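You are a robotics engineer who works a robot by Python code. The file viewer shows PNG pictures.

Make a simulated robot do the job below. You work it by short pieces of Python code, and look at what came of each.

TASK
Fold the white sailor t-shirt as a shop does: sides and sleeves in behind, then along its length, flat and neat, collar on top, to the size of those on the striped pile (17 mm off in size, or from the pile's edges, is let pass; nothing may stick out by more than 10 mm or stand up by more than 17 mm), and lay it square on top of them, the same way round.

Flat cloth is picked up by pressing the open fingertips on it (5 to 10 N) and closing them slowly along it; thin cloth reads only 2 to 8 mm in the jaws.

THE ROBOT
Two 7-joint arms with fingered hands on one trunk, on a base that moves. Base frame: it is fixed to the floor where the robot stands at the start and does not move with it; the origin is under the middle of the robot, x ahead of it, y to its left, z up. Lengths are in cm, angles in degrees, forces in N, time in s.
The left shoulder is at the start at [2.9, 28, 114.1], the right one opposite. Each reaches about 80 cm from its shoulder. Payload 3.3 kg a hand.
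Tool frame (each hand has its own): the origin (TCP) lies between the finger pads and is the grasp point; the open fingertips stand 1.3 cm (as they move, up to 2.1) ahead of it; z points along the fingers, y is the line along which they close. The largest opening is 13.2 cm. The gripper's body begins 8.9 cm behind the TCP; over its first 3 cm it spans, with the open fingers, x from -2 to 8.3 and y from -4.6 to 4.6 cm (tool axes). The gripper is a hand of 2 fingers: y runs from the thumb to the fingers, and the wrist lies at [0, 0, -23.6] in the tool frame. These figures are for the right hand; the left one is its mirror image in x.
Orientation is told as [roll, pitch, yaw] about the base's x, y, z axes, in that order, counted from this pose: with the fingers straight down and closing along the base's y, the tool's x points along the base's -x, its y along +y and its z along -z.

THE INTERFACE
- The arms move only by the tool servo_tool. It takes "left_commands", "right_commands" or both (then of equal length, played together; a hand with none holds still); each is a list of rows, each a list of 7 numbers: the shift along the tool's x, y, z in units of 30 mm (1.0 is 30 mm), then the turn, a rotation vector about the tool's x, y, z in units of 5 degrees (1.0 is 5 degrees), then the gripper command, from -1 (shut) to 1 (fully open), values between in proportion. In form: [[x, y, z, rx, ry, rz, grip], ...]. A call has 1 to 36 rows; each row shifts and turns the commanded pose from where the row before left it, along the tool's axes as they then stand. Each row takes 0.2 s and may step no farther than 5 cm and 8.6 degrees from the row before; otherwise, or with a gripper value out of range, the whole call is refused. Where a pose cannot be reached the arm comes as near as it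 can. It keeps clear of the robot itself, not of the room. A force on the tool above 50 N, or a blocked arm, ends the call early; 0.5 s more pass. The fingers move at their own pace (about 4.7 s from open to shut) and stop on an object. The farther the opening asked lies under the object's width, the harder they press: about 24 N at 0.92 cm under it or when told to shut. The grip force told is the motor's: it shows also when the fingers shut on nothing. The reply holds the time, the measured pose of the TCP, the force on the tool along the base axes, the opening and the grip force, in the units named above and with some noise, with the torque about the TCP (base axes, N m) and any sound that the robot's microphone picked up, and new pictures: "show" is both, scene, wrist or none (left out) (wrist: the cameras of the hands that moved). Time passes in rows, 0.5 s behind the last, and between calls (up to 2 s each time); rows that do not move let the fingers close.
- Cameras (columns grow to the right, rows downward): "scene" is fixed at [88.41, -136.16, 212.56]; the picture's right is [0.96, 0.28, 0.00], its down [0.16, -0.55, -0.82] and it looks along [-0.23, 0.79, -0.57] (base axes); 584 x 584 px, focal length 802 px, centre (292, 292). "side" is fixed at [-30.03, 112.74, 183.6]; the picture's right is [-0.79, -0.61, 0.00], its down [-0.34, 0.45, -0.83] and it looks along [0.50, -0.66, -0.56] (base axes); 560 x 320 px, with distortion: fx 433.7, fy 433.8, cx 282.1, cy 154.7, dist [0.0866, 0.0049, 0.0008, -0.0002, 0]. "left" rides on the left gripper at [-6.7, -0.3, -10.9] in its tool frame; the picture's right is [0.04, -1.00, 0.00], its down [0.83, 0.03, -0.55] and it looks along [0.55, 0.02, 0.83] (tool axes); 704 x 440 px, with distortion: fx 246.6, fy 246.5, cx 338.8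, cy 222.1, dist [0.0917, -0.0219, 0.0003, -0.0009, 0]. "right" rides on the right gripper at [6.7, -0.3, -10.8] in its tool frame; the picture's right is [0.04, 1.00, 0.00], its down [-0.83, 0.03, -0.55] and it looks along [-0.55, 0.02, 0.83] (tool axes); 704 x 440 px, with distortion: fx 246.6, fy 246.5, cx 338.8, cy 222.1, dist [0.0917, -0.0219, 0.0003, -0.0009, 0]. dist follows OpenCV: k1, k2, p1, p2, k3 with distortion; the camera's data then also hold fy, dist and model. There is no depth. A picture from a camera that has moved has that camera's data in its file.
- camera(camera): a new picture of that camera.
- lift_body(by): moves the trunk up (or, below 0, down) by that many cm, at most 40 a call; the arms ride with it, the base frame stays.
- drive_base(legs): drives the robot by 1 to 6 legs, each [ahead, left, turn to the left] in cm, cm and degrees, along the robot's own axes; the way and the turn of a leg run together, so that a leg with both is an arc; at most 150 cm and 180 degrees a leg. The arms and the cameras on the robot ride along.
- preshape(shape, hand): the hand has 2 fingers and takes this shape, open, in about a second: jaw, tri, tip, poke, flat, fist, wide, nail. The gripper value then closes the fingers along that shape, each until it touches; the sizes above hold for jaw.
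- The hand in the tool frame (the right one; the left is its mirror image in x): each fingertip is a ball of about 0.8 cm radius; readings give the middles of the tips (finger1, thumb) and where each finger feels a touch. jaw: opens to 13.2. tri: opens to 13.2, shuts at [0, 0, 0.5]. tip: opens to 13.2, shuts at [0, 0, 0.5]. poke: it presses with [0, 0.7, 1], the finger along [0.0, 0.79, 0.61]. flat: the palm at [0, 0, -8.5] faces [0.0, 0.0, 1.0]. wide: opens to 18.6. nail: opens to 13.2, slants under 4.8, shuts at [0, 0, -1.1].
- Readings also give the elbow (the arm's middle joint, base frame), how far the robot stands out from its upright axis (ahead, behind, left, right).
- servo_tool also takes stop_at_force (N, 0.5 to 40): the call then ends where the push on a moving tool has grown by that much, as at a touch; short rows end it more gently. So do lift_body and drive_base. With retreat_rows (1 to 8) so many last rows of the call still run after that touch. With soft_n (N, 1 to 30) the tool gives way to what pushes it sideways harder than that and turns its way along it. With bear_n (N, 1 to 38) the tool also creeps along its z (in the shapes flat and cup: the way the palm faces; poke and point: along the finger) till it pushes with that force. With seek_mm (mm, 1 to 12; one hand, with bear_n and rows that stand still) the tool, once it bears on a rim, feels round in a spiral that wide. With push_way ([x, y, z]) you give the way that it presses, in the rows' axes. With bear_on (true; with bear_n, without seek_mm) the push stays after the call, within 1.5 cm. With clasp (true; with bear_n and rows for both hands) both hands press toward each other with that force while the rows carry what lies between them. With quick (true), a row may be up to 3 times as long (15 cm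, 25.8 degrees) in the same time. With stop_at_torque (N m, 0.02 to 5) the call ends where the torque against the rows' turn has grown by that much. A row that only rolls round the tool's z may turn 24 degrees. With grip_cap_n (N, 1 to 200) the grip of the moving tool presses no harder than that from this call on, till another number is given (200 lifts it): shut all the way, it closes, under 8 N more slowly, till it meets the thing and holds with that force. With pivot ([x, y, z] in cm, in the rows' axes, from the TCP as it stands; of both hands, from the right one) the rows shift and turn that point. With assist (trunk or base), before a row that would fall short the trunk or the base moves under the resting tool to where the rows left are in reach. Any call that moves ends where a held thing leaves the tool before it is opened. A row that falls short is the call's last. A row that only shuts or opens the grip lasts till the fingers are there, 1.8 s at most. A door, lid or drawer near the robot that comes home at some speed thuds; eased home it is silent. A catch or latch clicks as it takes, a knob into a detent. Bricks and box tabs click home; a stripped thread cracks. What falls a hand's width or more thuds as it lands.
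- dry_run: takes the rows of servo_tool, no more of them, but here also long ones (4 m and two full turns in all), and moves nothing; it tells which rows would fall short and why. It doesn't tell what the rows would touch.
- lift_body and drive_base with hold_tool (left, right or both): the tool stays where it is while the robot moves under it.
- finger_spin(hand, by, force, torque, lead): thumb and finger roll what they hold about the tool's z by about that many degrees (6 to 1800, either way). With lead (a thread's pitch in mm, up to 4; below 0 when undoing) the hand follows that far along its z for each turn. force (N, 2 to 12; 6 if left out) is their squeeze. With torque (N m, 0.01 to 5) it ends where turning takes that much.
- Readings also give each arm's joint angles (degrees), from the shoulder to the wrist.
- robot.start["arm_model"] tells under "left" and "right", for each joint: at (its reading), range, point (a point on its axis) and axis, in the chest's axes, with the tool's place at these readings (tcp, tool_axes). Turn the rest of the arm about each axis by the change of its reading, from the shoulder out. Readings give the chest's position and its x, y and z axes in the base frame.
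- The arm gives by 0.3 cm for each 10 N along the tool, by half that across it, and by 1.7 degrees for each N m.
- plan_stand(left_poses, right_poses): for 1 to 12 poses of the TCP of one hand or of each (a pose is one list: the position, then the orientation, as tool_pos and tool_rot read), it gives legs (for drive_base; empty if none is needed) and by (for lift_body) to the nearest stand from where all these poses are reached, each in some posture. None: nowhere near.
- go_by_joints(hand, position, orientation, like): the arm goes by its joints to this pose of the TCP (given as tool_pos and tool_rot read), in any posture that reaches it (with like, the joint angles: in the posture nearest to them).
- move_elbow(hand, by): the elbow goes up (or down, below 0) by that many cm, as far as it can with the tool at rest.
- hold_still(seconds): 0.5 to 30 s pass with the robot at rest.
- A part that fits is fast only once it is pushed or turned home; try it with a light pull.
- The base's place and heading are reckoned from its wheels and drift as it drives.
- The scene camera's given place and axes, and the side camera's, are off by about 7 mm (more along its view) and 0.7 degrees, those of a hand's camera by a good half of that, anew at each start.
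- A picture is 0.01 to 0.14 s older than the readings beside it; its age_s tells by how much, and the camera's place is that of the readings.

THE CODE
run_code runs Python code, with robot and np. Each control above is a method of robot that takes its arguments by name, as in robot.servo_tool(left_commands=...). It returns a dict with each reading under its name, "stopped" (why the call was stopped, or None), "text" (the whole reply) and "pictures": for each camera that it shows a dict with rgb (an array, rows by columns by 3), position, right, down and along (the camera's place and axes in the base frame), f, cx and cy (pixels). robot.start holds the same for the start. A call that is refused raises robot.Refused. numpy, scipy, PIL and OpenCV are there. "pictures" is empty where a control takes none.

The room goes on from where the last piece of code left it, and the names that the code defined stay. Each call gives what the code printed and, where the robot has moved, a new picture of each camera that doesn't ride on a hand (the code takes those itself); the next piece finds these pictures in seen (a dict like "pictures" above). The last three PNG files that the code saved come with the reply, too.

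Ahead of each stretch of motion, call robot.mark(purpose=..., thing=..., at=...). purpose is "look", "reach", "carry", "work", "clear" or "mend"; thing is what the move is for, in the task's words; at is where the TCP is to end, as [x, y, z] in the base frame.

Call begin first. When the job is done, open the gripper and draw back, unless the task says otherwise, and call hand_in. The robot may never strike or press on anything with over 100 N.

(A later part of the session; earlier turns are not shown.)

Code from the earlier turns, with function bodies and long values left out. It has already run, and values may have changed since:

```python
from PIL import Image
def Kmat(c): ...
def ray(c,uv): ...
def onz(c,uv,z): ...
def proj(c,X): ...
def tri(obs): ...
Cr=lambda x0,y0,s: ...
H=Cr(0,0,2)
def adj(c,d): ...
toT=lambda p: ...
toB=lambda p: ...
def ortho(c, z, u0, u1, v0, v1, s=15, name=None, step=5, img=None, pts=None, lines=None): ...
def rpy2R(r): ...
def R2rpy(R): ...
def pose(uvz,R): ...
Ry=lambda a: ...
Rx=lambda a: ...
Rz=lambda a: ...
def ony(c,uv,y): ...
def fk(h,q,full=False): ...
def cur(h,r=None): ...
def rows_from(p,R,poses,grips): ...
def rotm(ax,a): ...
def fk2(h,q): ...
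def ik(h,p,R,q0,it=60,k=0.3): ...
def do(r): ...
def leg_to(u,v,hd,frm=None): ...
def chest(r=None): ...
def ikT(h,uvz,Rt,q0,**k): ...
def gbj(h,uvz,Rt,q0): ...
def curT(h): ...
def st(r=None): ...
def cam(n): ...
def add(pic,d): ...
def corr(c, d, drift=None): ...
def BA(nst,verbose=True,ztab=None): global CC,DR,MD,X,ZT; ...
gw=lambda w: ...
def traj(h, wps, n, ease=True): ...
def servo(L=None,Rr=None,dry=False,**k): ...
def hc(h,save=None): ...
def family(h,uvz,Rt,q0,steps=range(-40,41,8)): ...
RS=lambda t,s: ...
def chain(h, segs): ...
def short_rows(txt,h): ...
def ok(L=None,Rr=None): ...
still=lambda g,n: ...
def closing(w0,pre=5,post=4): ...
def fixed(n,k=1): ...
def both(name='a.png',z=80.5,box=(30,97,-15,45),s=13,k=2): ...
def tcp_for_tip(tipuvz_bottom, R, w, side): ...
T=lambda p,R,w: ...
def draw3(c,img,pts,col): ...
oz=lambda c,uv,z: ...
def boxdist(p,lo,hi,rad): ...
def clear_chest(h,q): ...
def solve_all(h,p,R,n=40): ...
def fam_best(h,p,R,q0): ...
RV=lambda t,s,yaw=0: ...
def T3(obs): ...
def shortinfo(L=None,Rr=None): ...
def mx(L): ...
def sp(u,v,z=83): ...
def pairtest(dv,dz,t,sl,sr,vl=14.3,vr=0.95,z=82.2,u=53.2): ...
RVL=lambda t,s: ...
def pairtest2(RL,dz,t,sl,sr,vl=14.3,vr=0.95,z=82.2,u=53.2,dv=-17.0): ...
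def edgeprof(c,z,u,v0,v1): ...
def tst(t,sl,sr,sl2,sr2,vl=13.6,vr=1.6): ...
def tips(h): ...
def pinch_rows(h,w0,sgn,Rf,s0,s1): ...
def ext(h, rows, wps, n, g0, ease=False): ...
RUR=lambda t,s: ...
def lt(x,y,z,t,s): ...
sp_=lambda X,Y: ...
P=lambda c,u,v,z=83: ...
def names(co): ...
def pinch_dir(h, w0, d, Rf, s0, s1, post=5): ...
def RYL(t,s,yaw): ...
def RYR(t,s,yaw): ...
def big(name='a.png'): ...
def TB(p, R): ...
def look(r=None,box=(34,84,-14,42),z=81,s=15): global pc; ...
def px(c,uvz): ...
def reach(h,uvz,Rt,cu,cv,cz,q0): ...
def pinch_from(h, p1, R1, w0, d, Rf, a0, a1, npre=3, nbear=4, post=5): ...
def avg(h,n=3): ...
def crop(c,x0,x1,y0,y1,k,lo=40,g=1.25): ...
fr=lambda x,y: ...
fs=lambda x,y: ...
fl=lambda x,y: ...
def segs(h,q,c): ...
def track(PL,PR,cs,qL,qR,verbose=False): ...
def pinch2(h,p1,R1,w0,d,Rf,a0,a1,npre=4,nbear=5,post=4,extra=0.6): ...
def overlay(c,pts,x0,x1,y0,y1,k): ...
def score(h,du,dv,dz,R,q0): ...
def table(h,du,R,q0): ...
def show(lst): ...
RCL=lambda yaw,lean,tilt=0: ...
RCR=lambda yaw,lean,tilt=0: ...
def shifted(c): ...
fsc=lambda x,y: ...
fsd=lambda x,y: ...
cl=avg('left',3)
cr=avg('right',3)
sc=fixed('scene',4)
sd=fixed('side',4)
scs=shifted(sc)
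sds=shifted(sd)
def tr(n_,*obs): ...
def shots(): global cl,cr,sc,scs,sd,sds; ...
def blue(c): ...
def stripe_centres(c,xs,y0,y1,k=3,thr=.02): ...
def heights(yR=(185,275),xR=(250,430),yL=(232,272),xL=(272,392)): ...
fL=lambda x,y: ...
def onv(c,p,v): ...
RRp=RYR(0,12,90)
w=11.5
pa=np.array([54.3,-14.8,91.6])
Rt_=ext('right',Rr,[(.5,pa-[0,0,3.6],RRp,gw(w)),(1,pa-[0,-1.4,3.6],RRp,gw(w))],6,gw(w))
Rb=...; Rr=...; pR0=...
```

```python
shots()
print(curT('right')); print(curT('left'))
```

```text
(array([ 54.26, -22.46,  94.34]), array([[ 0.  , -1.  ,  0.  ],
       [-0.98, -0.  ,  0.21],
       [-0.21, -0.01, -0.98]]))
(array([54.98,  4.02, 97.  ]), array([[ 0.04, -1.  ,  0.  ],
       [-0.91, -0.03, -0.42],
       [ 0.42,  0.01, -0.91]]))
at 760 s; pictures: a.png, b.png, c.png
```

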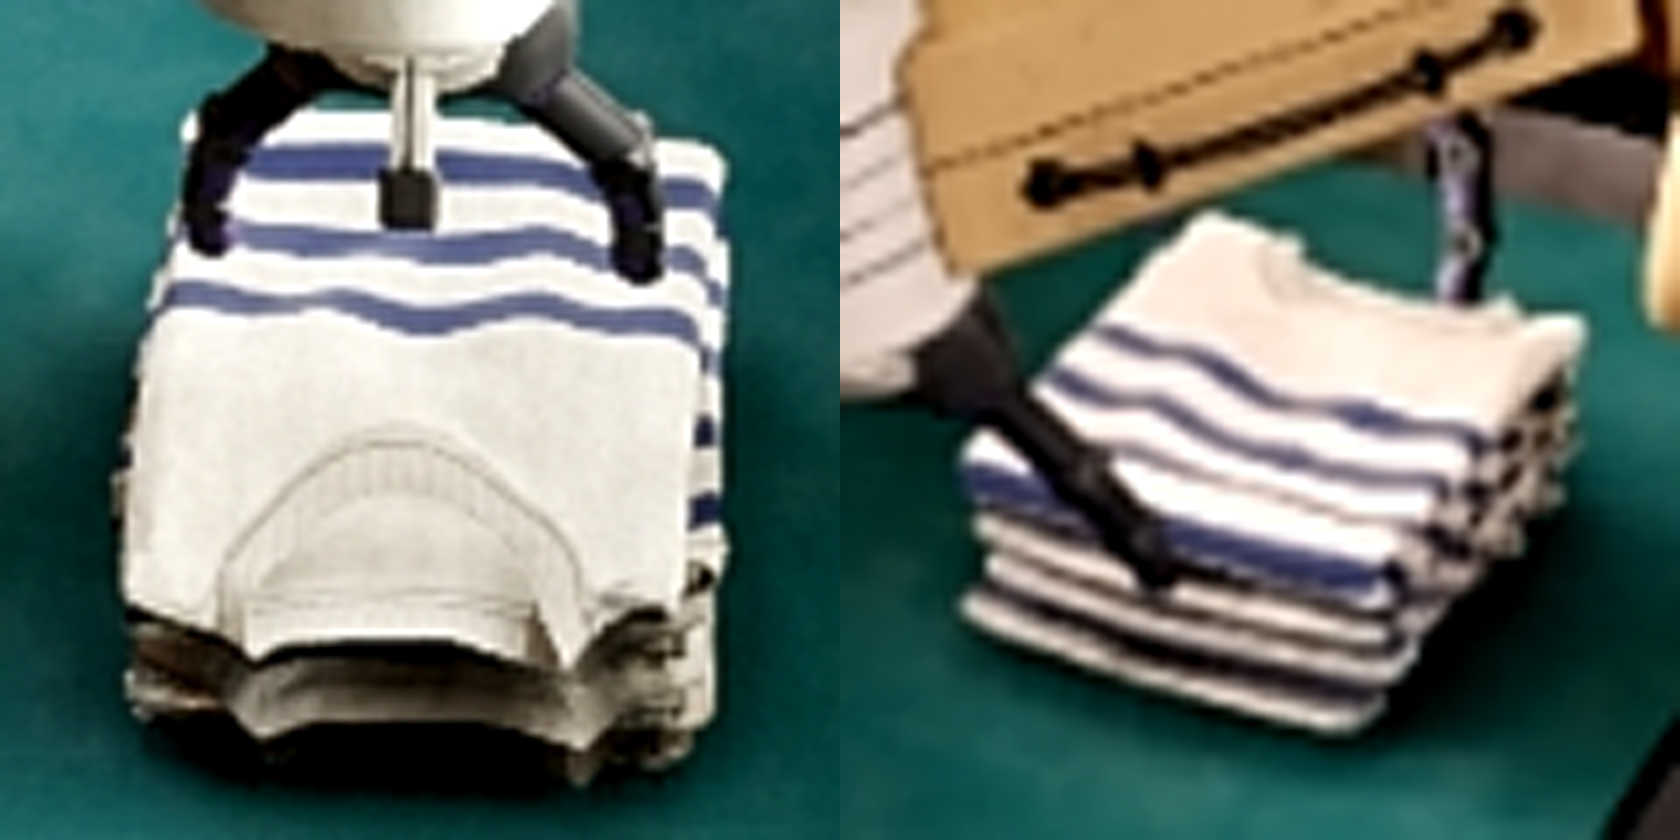

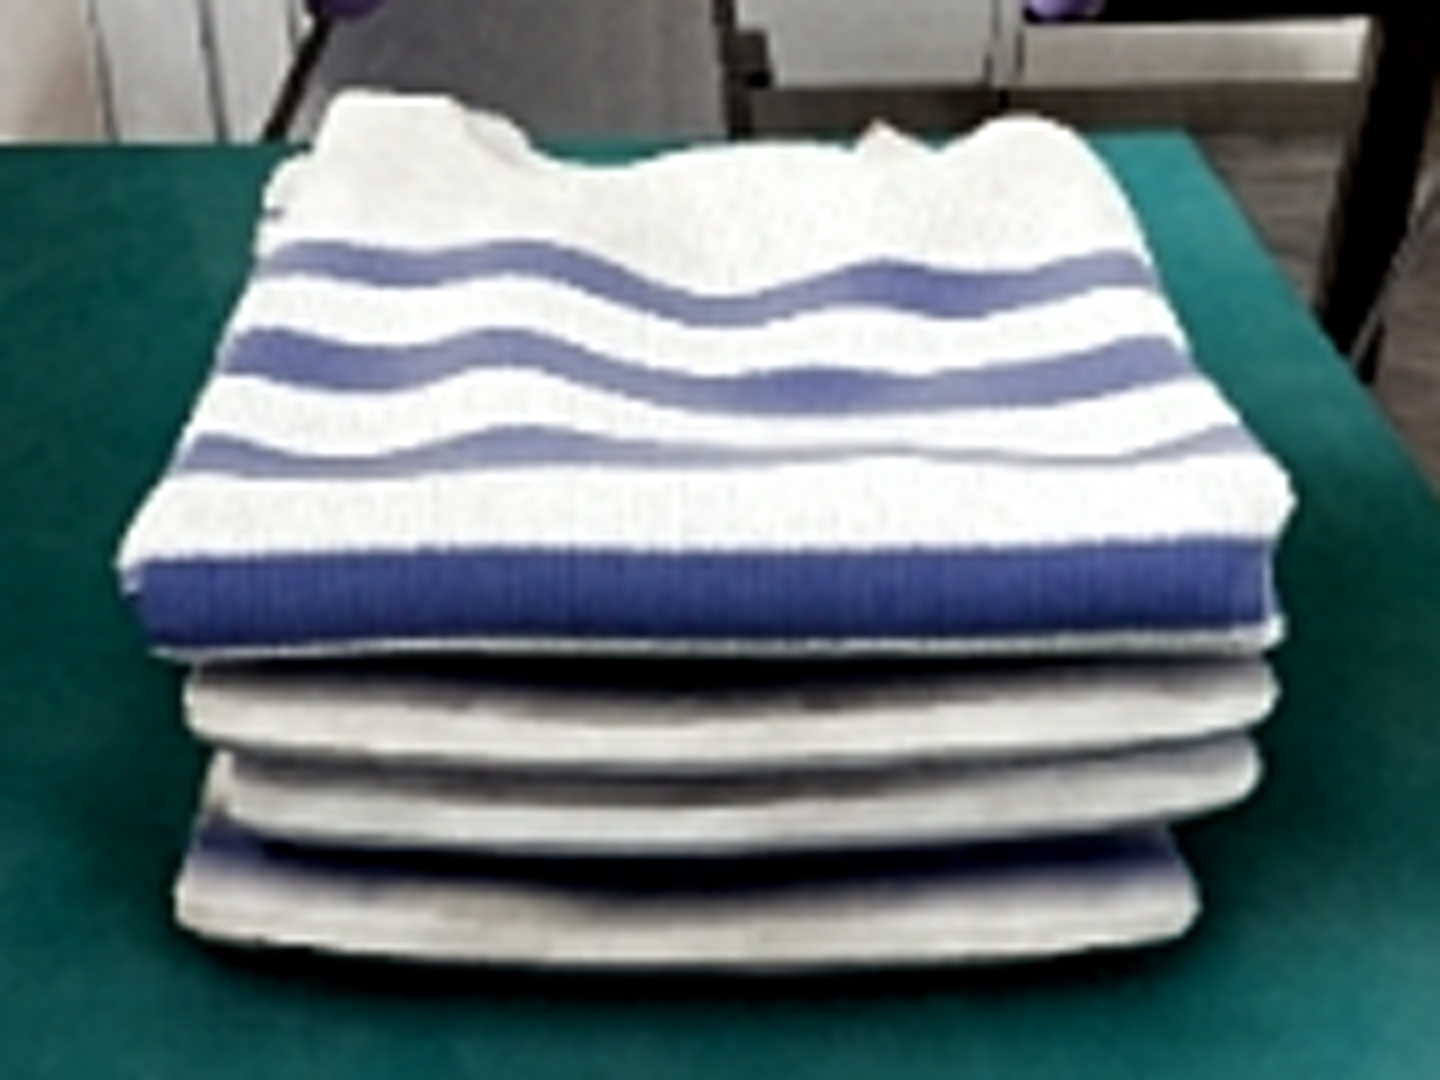

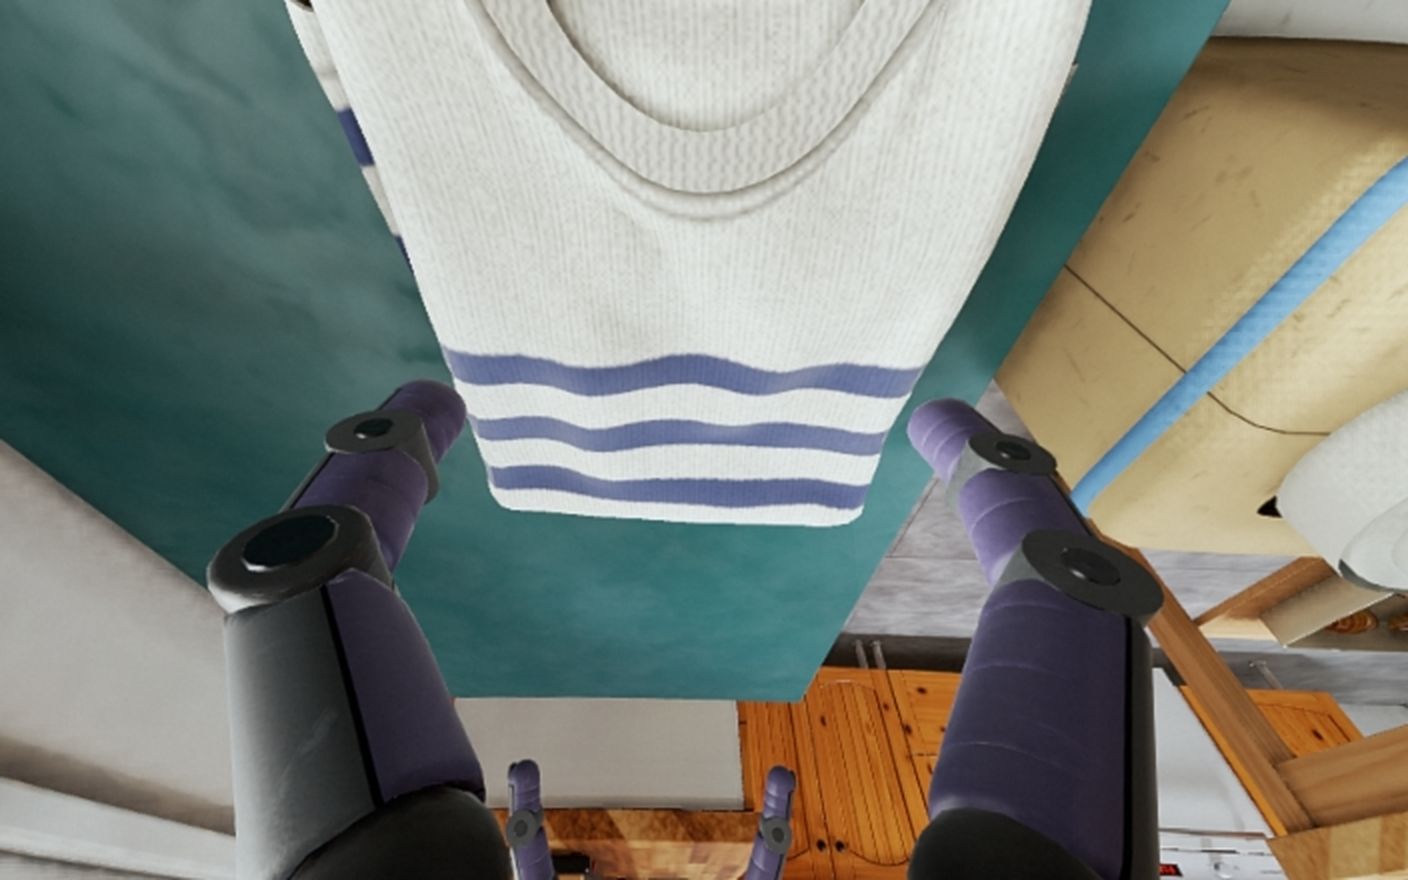

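```python
tr('far corner',(scs,fsc(676,606)),(sds,fsd(1205,215)),(cl,fL(338,95)))
tr('far corner',(scs,fsc(676,606)),(cl,fL(338,95)))
tr('near corner',(scs,fsc(125,600)),(sds,fsd(1585,318)))
tr('near tip',(scs,fsc(256,660)),(sds,fsd(1512,297)),(cl,fL(875,120)))
tr('far tip',(scs,fsc(569,672)),(sds,fsd(1297,238)))
heights()
```

```text
far corner         [ 62.6  -31.61  88.6 ] [0.31 0.09 0.22]
far corner         [ 62.56 -31.63  88.59] [0.27 0.27]
near corner        [ 45.82 -31.97  87.8 ] [0.14 0.14]
near tip           [ 49.73 -33.5   87.15] [0.06 0.15 0.15]
far tip            [ 59.25 -33.44  87.38] [0.06 0.06]
stripe 0 v -20.1 49:88.7 52:90.6 54:88.5 57:89.2 58:89.4 59:89.3
stripe 1 v -16.7 49:88.5 51:88.7 54:88.4 57:89.0 59:89.0 60:88.7
stripe 2 v -13.4 48:89.2 50:88.8 54:88.9 57:89.1 59:88.8 60:88.7
at 760 s; pictures: none, as the robot has not moved
```

```python
def heights2(yR=(165,265),xR=(225,460),yL=(232,272),xL=(272,392),step=6):
    cR=stripe_centres(cr,range(*xR,step),*yR,thr=.03);cL=stripe_centres(cl,range(*xL),*yL,thr=.012)
    Lc={k:np.array([(x,v[k]) for x,v in cL.items() if len(v)==3]) for k in range(3)}
    print('left cols ok',len(Lc[0]),Lc[0][:,0].min(),Lc[0][:,0].max())
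    for k in range(3):
        row=[]
        for x,v in cR.items():
            if len(v)!=3: continue
            zs=np.arange(87.3,92,.05);P_=np.array([oz(cr,(x,v[k]),z) for z in zs]);q=proj(cl,toB(P_))
            cur_=Lc[2-k];d=q[:,1]-np.interp(q[:,0],cur_[:,0],cur_[:,1]);i=np.argmin(abs(d));row.append(P_[i])
        row=np.array(row);print('stripe',k,'v',row[:,1].mean().round(1),' '.join('%.1f:%.1f'%(p[0],p[2]) for p in row[::-1]))
heights2()
for nm,p in (('near hump',(1025,115)),('far sh',(400,90)),('far sh2',(490,112)),('mid',(780,143)),('dip',(600,168))):
    print(nm,[tuple(onv(cl,fL(*p),v)) for v in (-22,-24,-26,-28,-30,-32)])
```

```text
left cols ok 64 274.0 389.0
stripe 0 v -20.4 46.7:90.3 47.4:88.9 50.0:90.9 51.4:91.0 51.7:90.5 54.0:88.4 55.4:88.8 56.2:89.1 56.6:89.2 57.5:89.4 58.3:89.4 58.8:89.3 59.2:89.2 61.3:89.3 61.6:89.3 62.4:89.4
stripe 1 v -16.9 44.5:88.5 46.4:88.9 48.2:88.5 50.5:89.3 50.8:88.5 53.8:88.4 55.3:88.6 56.3:88.8 56.8:89.0 57.8:89.2 58.8:89.0 59.3:88.8 59.8:88.7 62.1:89.0 62.6:88.9 63.3:88.2
stripe 2 v -13.8 43.1:88.9 45.4:88.5 47.9:89.7 49.7:88.8 50.3:88.9 53.6:88.9 55.3:89.0 56.4:89.1 57.0:89.1 58.1:89.0 59.2:88.8 59.7:88.7 60.3:88.7 62.9:88.7 63.3:87.9 64.3:87.6
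near hump [(np.float64(48.13), np.float64(-22.0), np.float64(91.45)), (np.float64(47.76), np.float64(-24.0), np.float64(90.74)), (np.float64(47.39), np.float64(-26.0), np.float64(90.04)), (np.float64(47.03), np.float64(-28.0), np.float64(89.33)), (np.float64(46.66), np.float64(-30.0), np.float64(88.63)), (np.float64(46.29), np.float64(-32.0), np.float64(87.92))]
far sh [(np.float64(59.98), np.float64(-22.0), np.float64(91.99)), (np.float64(60.26), np.float64(-24.0), np.float64(91.31)), (np.float64(60.54), np.float64(-26.0), np.float64(90.64)), (np.float64(60.82), np.float64(-28.0), np.float64(89.97)), (np.float64(61.1), np.float64(-30.0), np.float64(89.29)), (np.float64(61.39), np.float64(-32.0), np.float64(88.62))]
far sh2 [(np.float64(58.29), np.float64(-22.0), np.float64(91.56)), (np.float64(58.48), np.float64(-24.0), np.float64(90.86)), (np.float64(58.67), np.float64(-26.0), np.float64(90.17)), (np.float64(58.86), np.float64(-28.0), np.float64(89.47)), (np.float64(59.05), np.float64(-30.0), np.float64(88.77)), (np.float64(59.24), np.float64(-32.0), np.float64(88.07))]
mid [(np.float64(52.75), np.float64(-22.0), np.float64(90.93)), (np.float64(52.63), np.float64(-24.0), np.float64(90.2)), (np.float64(52.52), np.float64(-26.0), np.float64(89.47)), (np.float64(52.41), np.float64(-28.0), np.float64(88.74)), (np.float64(52.29), np.float64(-30.0), np.float64(88.0)), (np.float64(52.18), np.float64(-32.0), np.float64(87.27))]
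dip [(np.float64(56.22), np.float64(-22.0), np.float64(90.44)), (np.float64(56.29), np.float64(-24.0), np.float64(89.68)), (np.float64(56.37), np.float64(-26.0), np.float64(88.93)), (np.float64(56.44), np.float64(-28.0), np.float64(88.17)), (np.float64(56.52), np.float64(-30.0), np.float64(87.41)), (np.float64(56.6), np.float64(-32.0), np.float64(86.65))]
at 760 s; pictures: none, as the robot has not moved
```

```python
Hh=lambda x,y:((x+.5)/2-.5,(y+.5)/2-.5)
tr('ridge near',(cl,fL(882,259)),(cr,Hh(775,372)))
tr('ridge near lo',(cl,fL(882,303)),(cr,Hh(775,396)))
tr('dip',(cl,fL(720,297)),(cr,Hh(692,353)))
tr('ridge far',(cl,fL(520,240)),(cr,Hh(600,368)))
tr('near end',(cl,fL(1135,252)),(cr,Hh(922,368)))
tr('near mid',(cl,fL(1010,272)),(cr,Hh(850,364)))
tr('far end',(cl,fL(290,242)),(cr,Hh(445,349)))
Image.fromarray(crop(cr,200,480,150,280,5)).save('c.png')
```

```text
ridge near         [ 50.92 -20.44  89.18] [0.09 0.09]
ridge near lo      [ 50.84 -19.15  88.91] [0.1 0.1]
dip                [ 53.94 -20.57  88.37] [0.05 0.05]
ridge far          [ 57.47 -20.55  89.52] [0.25 0.25]
near end           [ 45.99 -20.83  89.15] [0.02 0.02]
near mid           [ 48.35 -20.67  88.83] [0.01 0.01]
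far end            [ 62.27 -20.99  89.38] [0.1 0.1]
at 760 s; pictures: c.png
```

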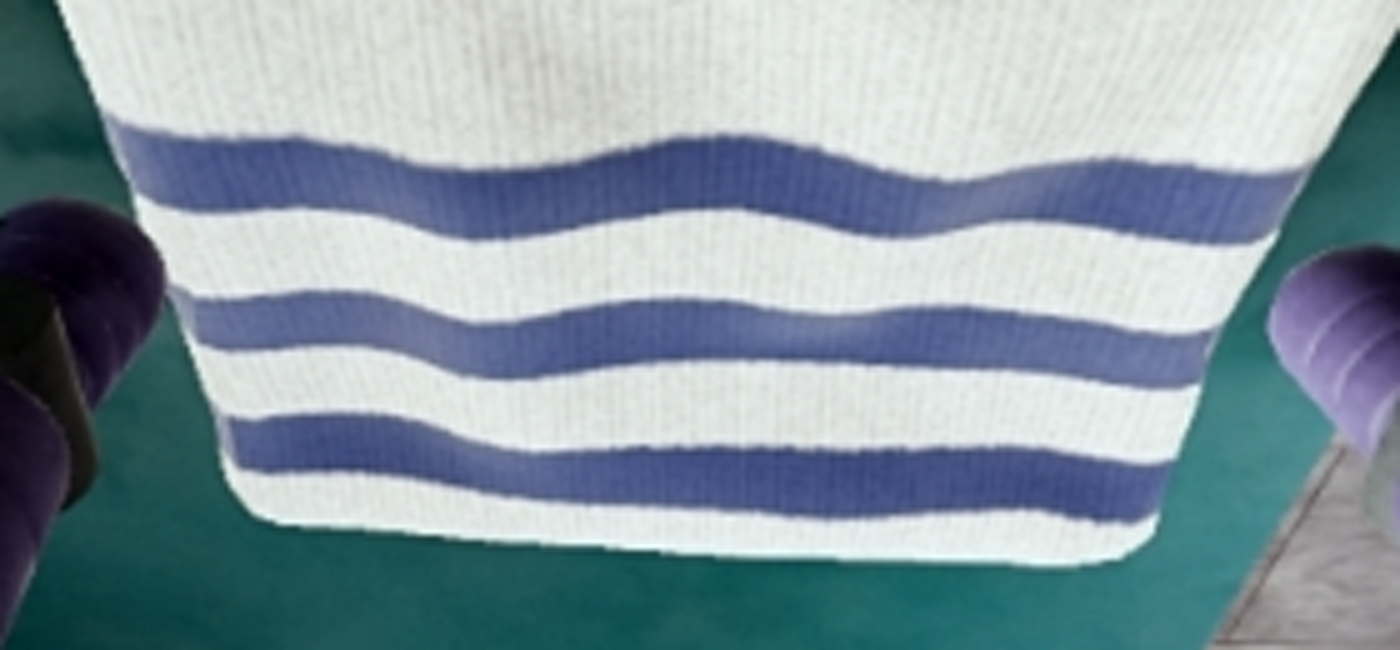

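```python
from PIL import ImageDraw
far=[(445,349),(425,290),(405,235),(380,175),(352,105),(330,50),(312,0)]
near=[(922,368),(958,315),(1000,240),(1030,170),(1058,100),(1078,45),(1090,0)]
s=14;x0,y0=262,112
im=Image.fromarray(crop(sd,x0,x0+72,y0,y0+60,s));d=ImageDraw.Draw(im)
for E in (far,near):
    for z,c in ((88,'blue'),(89,'lime'),(90,'red')):
        P_=np.array([oz(cr,Hh(*p),z) for p in E]);q=proj(sds,toB(P_))
        pts=[((a-x0+.5)*s,(b-y0+.5)*s) for a,b in q]
        d.line(pts,fill=c,width=1)
        for a,b in pts:d.ellipse((a-2,b-2,a+2,b+2),fill=c)
        if z==89:print(np.round(P_,1))
im.save('a.png')
```

```text
[[ 62.6 -20.7  89. ]
 [ 62.5 -22.9  89. ]
 [ 62.5 -24.6  89. ]
 [ 62.6 -26.1  89. ]
 [ 62.6 -27.6  89. ]
 [ 62.6 -28.6  89. ]
 [ 62.6 -29.4  89. ]]
[[ 45.9 -20.7  89. ]
 [ 45.6 -22.8  89. ]
 [ 45.5 -25.2  89. ]
 [ 45.7 -26.9  89. ]
 [ 45.9 -28.4  89. ]
 [ 46.1 -29.4  89. ]
 [ 46.3 -30.1  89. ]]
at 760 s; pictures: a.png
```

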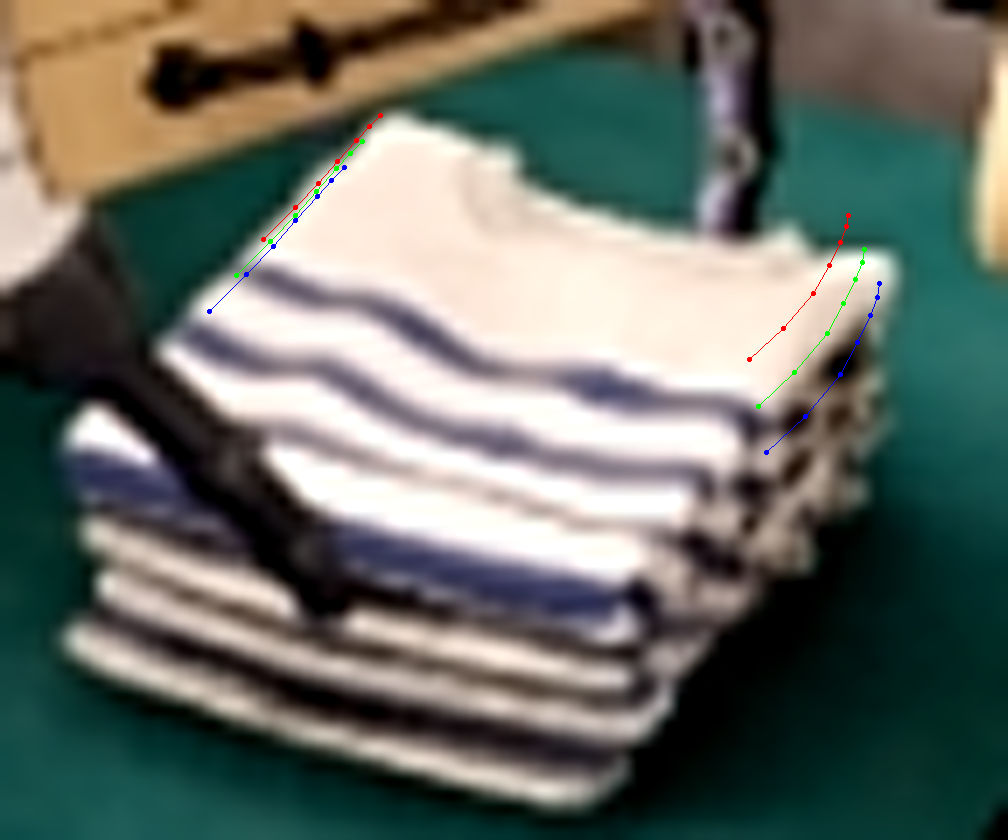

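```python
Image.fromarray(crop(cr,120,260,0,200,5)).save('c.png')
Image.fromarray(crop(sc,330,360,375,485,9)).save('a.png')
for p in ((288,3),(337,112),(360,166),(396,237),(410,270),(1075,65)):
    print(p,[np.round(oz(cr,Hh(*p),z),1) for z in (86.5,87.2,88)])
for p in ((726,550),(718,495),(716,420),(726,300),(728,240),(724,160),(115,480),(122,460),(185,120)):
    print(p,[np.round(oz(scs,fsc(*p),z),1) for z in (86.5,87.2,88)])
```

```text
(288, 3) [array([ 64.6, -29. ,  86.5]), array([ 64.2, -29.1,  87.2]), array([ 63.7, -29.2,  88. ])]
(337, 112) [array([ 64.4, -26.8,  86.5]), array([ 64. , -27. ,  87.2]), array([ 63.6, -27.2,  88. ])]
(360, 166) [array([ 64.4, -25.4,  86.5]), array([ 64. , -25.7,  87.2]), array([ 63.6, -25.9,  88. ])]
(396, 237) [array([ 64.2, -23.3,  86.5]), array([ 63.8, -23.7,  87.2]), array([ 63.3, -24. ,  88. ])]
(410, 270) [array([ 64.1, -22.2,  86.5]), array([ 63.7, -22.5,  87.2]), array([ 63.3, -23. ,  88. ])]
(1075, 65) [array([ 44.4, -28.6,  86.5]), array([ 44.8, -28.8,  87.2]), array([ 45.3, -28.9,  88. ])]
(726, 550) [array([ 63.8, -27.2,  86.5]), array([ 63.8, -27.9,  87.2]), array([ 63.8, -28.7,  88. ])]
(718, 495) [array([ 63.5, -24.9,  86.5]), array([ 63.5, -25.6,  87.2]), array([ 63.5, -26.4,  88. ])]
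(716, 420) [array([ 63.4, -21.6,  86.5]), array([ 63.4, -22.3,  87.2]), array([ 63.4, -23.1,  88. ])]
(726, 300) [array([ 63.6, -16.1,  86.5]), array([ 63.6, -16.8,  87.2]), array([ 63.6, -17.7,  88. ])]
(728, 240) [array([ 63.6, -13.2,  86.5]), array([ 63.6, -14. ,  87.2]), array([ 63.6, -14.9,  88. ])]
(724, 160) [array([63.4, -9.3, 86.5]), array([ 63.4, -10.1,  87.2]), array([ 63.4, -11. ,  88. ])]
(115, 480) [array([ 44.7, -25.7,  86.5]), array([ 44.8, -26.4,  87.2]), array([ 44.9, -27.2,  88. ])]
(122, 460) [array([ 44.8, -24.9,  86.5]), array([ 44.9, -25.6,  87.2]), array([ 45. , -26.3,  88. ])]
(185, 120) [array([45.2, -8.8, 86.5]), array([45.3, -9.5, 87.2]), array([ 45.4, -10.4,  88. ])]
at 760 s; pictures: c.png, a.png
```

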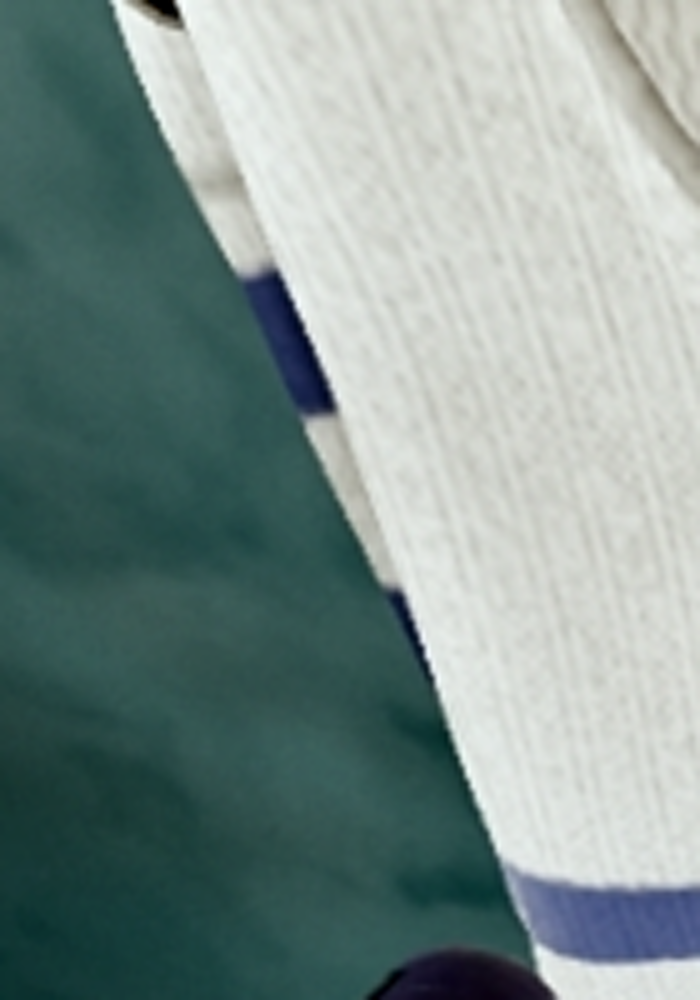

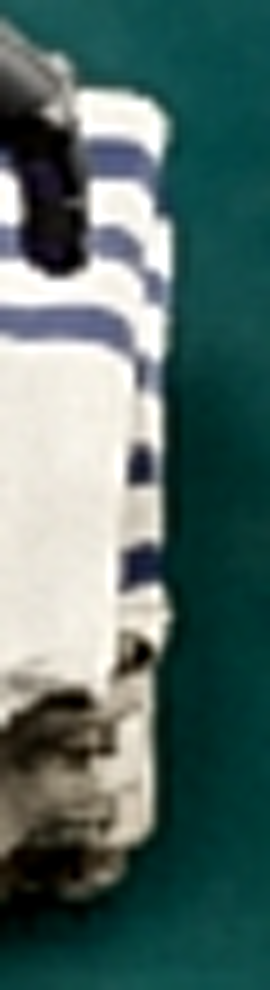

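```python
seam=[(462,0),(490,50),(530,100),(580,155),(640,203),(700,219),(760,200),(820,155),(870,105),(910,55),(940,0)]
s=12;x0,y0=258,400
im=Image.fromarray(crop(sc,x0,x0+95,y0,y0+70,s));d=ImageDraw.Draw(im)
for z,c in ((88,'blue'),(89,'lime'),(90,'red')):
    P_=np.array([oz(cr,Hh(*p),z) for p in seam]);q=proj(scs,toB(P_))
    pts=[((a-x0+.5)*s,(b-y0+.5)*s) for a,b in q]
    d.line(pts,fill=c,width=1)
    if z==89:print(np.round(P_,1))
im.save('a.png')
im=Image.fromarray(crop(cl,240,420,155,290,8));d=ImageDraw.Draw(im)
for E in (far,near):
  for z,c in ((88,'blue'),(89,'lime'),(90,'red')):
    P_=np.array([oz(cr,Hh(*p),z) for p in E]);q=proj(cl,toB(P_))
    pts=[((a-240+.5)*8,(b-155+.5)*8) for a,b in q]
    d.line(pts,fill=c,width=2)
    for a,b in pts:d.ellipse((a-3,b-3,a+3,b+3),fill=c)
im.rotate(180).crop((100,0,1340,500)).save('b.png')
```

```text
[[ 59.4 -29.6  89. ]
 [ 59.1 -28.9  89. ]
 [ 58.3 -28.   89. ]
 [ 57.3 -26.9  89. ]
 [ 55.8 -25.9  89. ]
 [ 54.1 -25.5  89. ]
 [ 52.5 -26.1  89. ]
 [ 51.1 -27.2  89. ]
 [ 50.2 -28.2  89. ]
 [ 49.6 -29.2  89. ]
 [ 49.4 -30.   89. ]]
at 760 s; pictures: a.png, b.png
```

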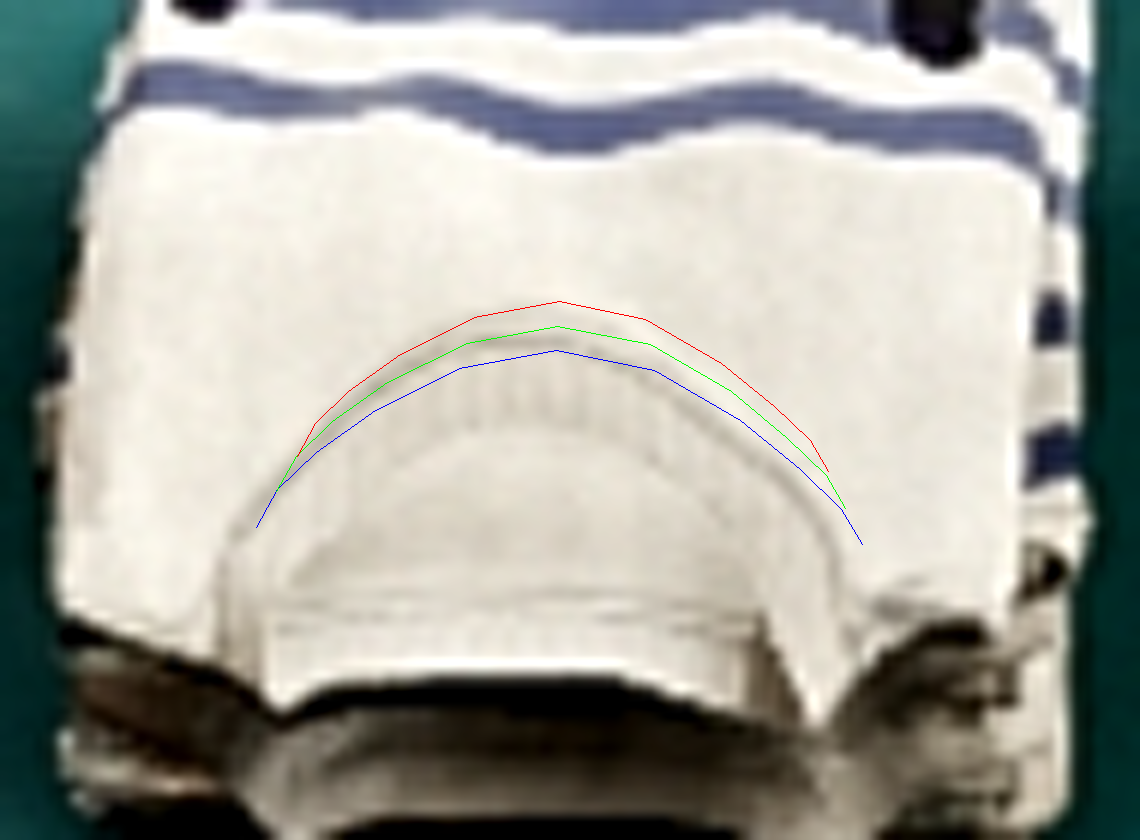

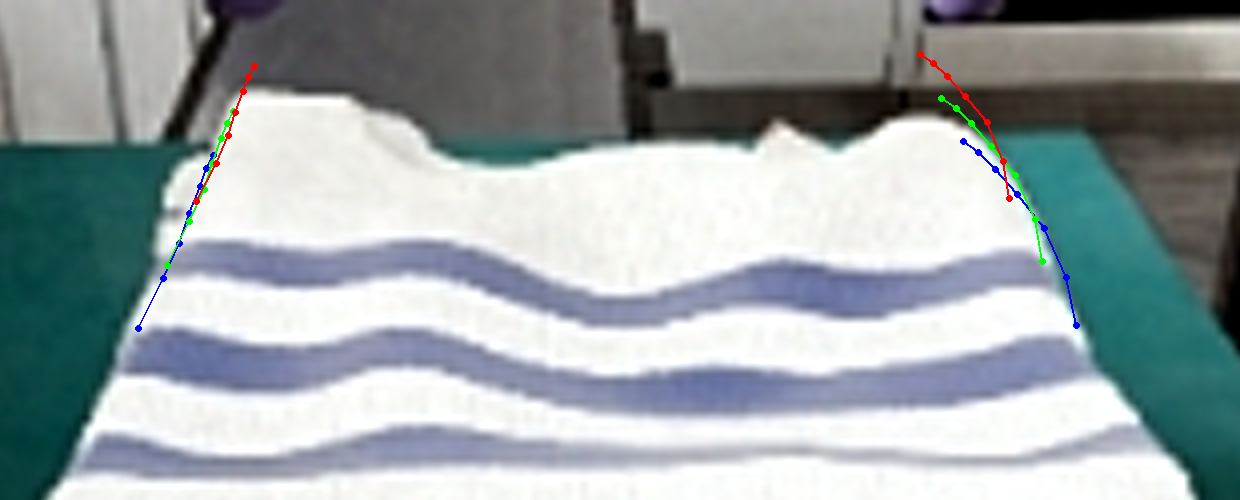

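```python
goal=(52,-35,103)
robot.mark(purpose='clear',thing='folded white sailor t-shirt on the striped pile',at=[float(x) for x in np.ravel(toB(np.array(goal,float)))])
Rr=traj('right',[(.45,(53.6,-26.5,99.5),RYR(0,12,90),1),(1,goal,RYR(0,10,90),1)],9)
r=robot.dry_run(right_commands=Rr);print(r['text'])
```

```text
every row is in reach
right fingertips at the last pose, as now bent (base frame): [[51.3, -25.3, 102.4], [64.3, -22.8, 102.4]]
at 760 s; pictures: scene, side
```

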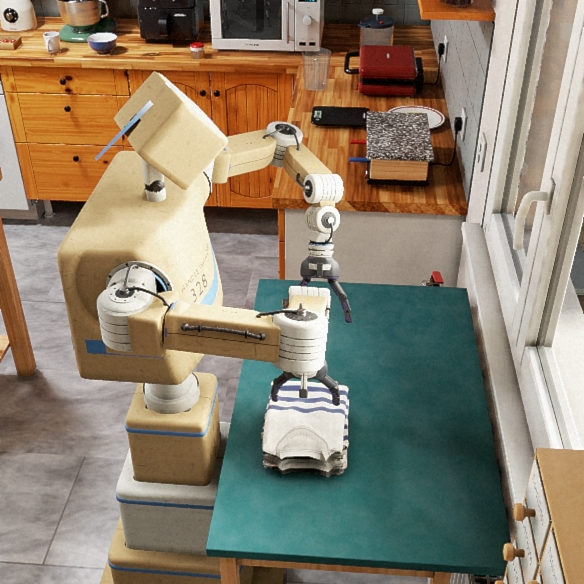

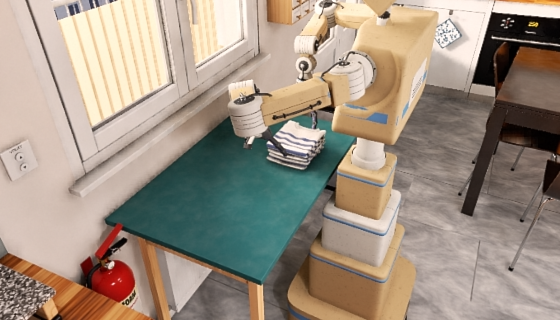

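```python
servo(None,Rr)
shots()
```

```text
t 761.9 stopped None
left [54.99  3.98 97.01] z-axis [ 0.   -0.42 -0.91] y [-1.   -0.04  0.01] F [-0.9  1.1 -0.2] w 13.11 gf 0.1 q [79.0, 56.2, -93.1, 118.0, -60.1, 1.0, -29.0] tips [[-0.1, 7.33, 0.51], [-0.02, -7.46, 0.44]]
right [ 51.92 -34.98 102.91] z-axis [-0.    0.18 -0.98] y [-1.  0.  0.] F [-0.1   0.02 -0.3 ] w 13.2 gf 0.0 q [104.1, 34.6, -105.4, 131.4, -66.6, 2.5, 6.7] tips [[0.05, 7.51, 0.53], [0.0, -7.52, 0.42]]
at 762 s; pictures: scene, side, a.png, b.png, c.png
```

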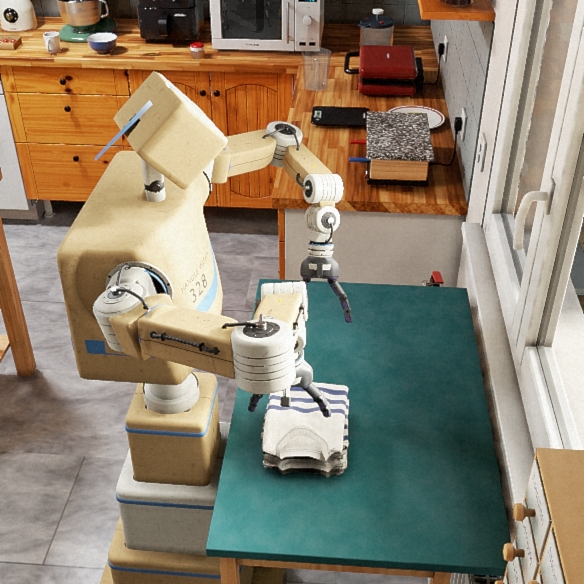

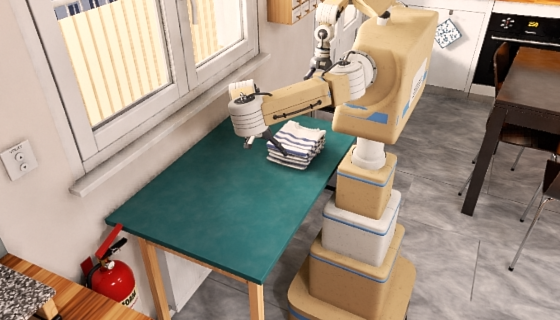

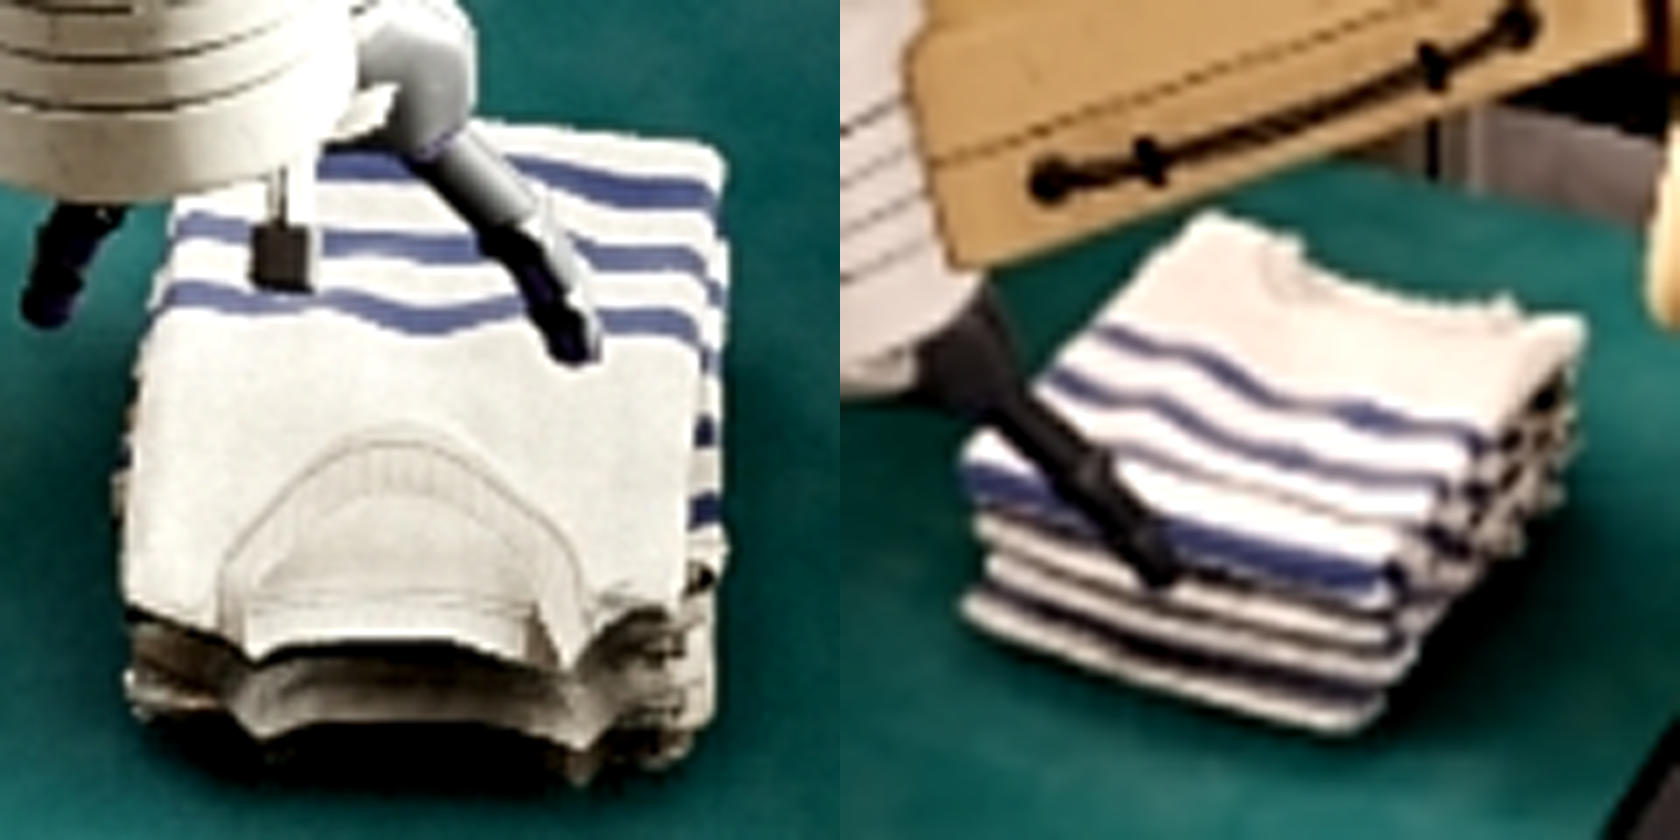

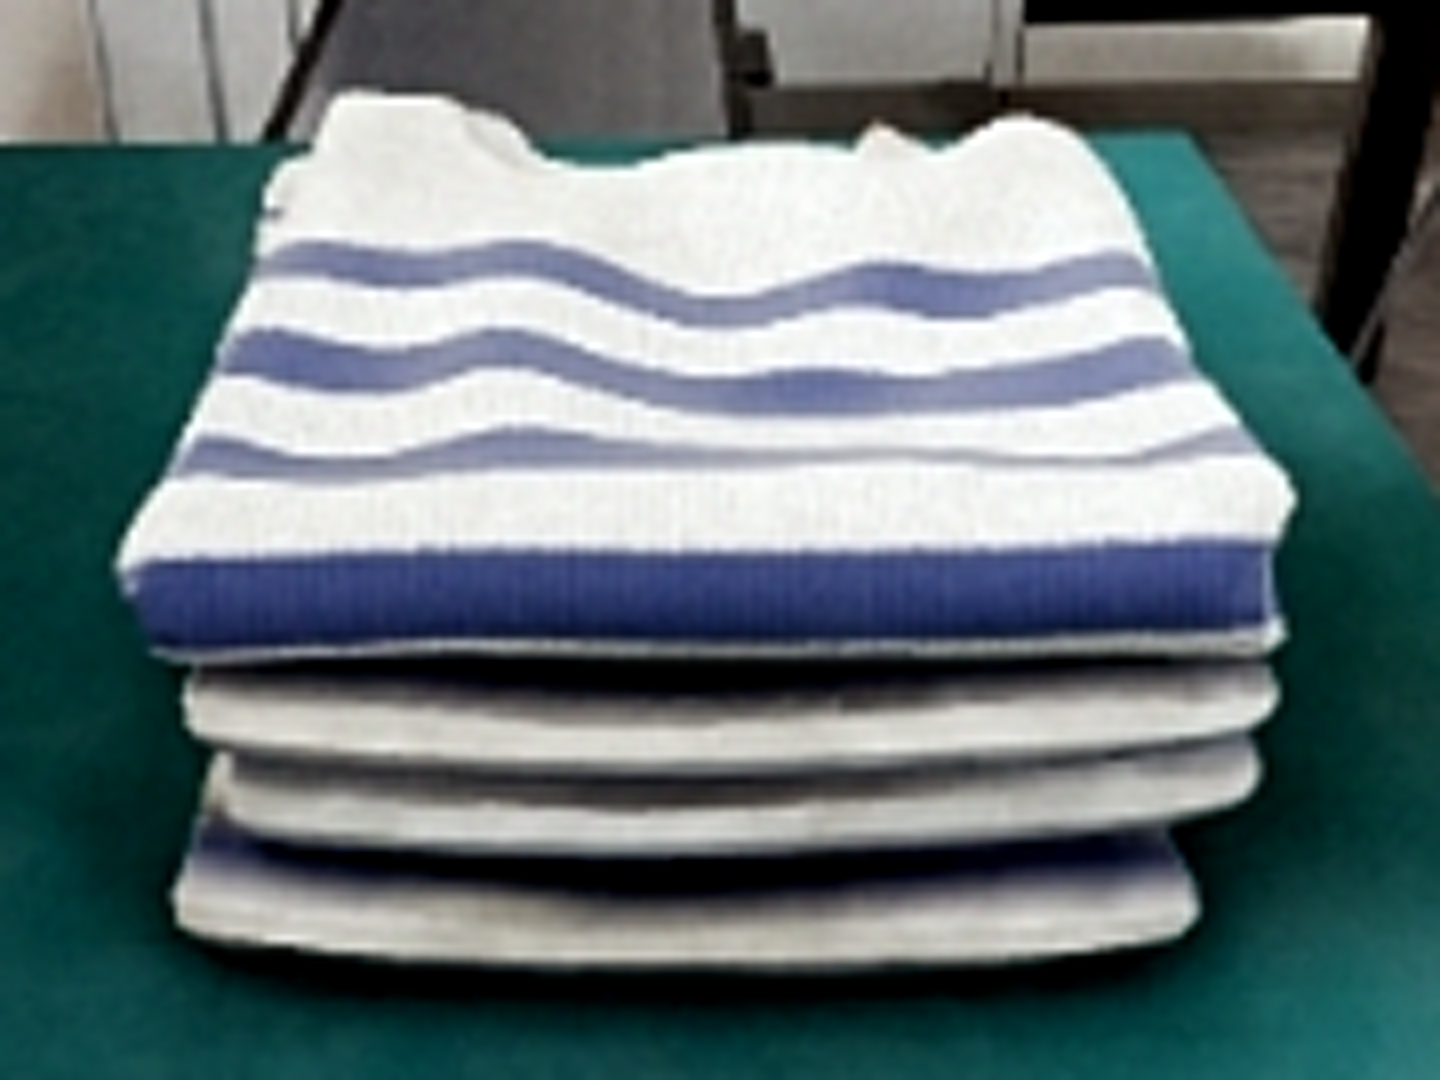

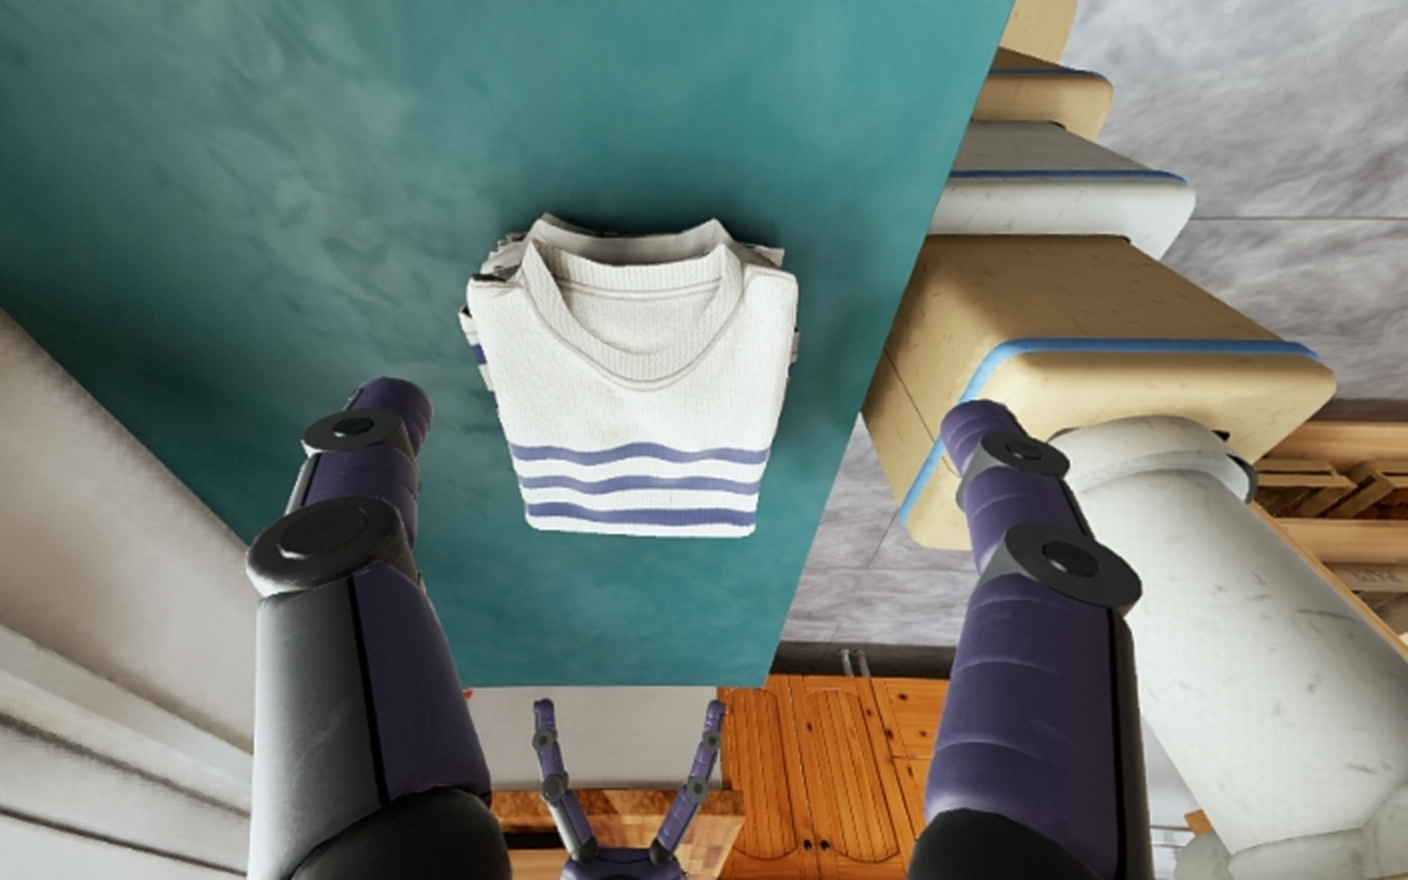

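```python
Image.fromarray(crop(cr,220,410,95,280,6)[::-1,::-1].copy()).save('c.png')
tr('near tip',(cr,Hh(724,242)),(scs,fsc(256,660)),(sds,fsd(1512,297)))
tr('far tip',(cr,Hh(531,237)),(scs,fsc(569,672)),(sds,fsd(1297,238)))
tr('near corner',(cr,Hh(795,276)),(scs,fsc(125,600)),(sds,fsd(1585,318)))
tr('far corner',(cr,Hh(470,280)),(scs,fsc(676,606)),(sds,fsd(1205,215)))
tr('pile tip near',(cr,Hh(716,217)),(scs,fsc(262,738)))
tr('pile tip far',(cr,Hh(547,212)),(scs,fsc(582,750)))
tr('hem far',(cr,Hh(459,315)),(scs,fsc(727,550)))
print('fold',oz(cr,Hh(535,529),88.3),oz(cr,Hh(745,537),88.3))
```

```text
near tip           [ 49.77 -33.42  87.02] [0.08 0.02 0.09]
far tip            [ 59.29 -33.41  87.4 ] [0.11 0.12 0.01]
near corner        [ 45.91 -32.03  87.75] [0.18 0.24 0.07]
far corner         [ 62.47 -31.57  88.59] [0.03 0.19 0.21]
pile tip near      [ 50.01 -33.34  83.56] [0.07 0.07]
pile tip far       [ 59.54 -33.05  83.43] [0.16 0.16]
hem far            [ 63.7  -29.36  88.48] [0.17 0.17]
fold [ 62.77 -10.48  88.3 ] [ 45.8  -10.05  88.3 ]
at 762 s; pictures: c.png
```

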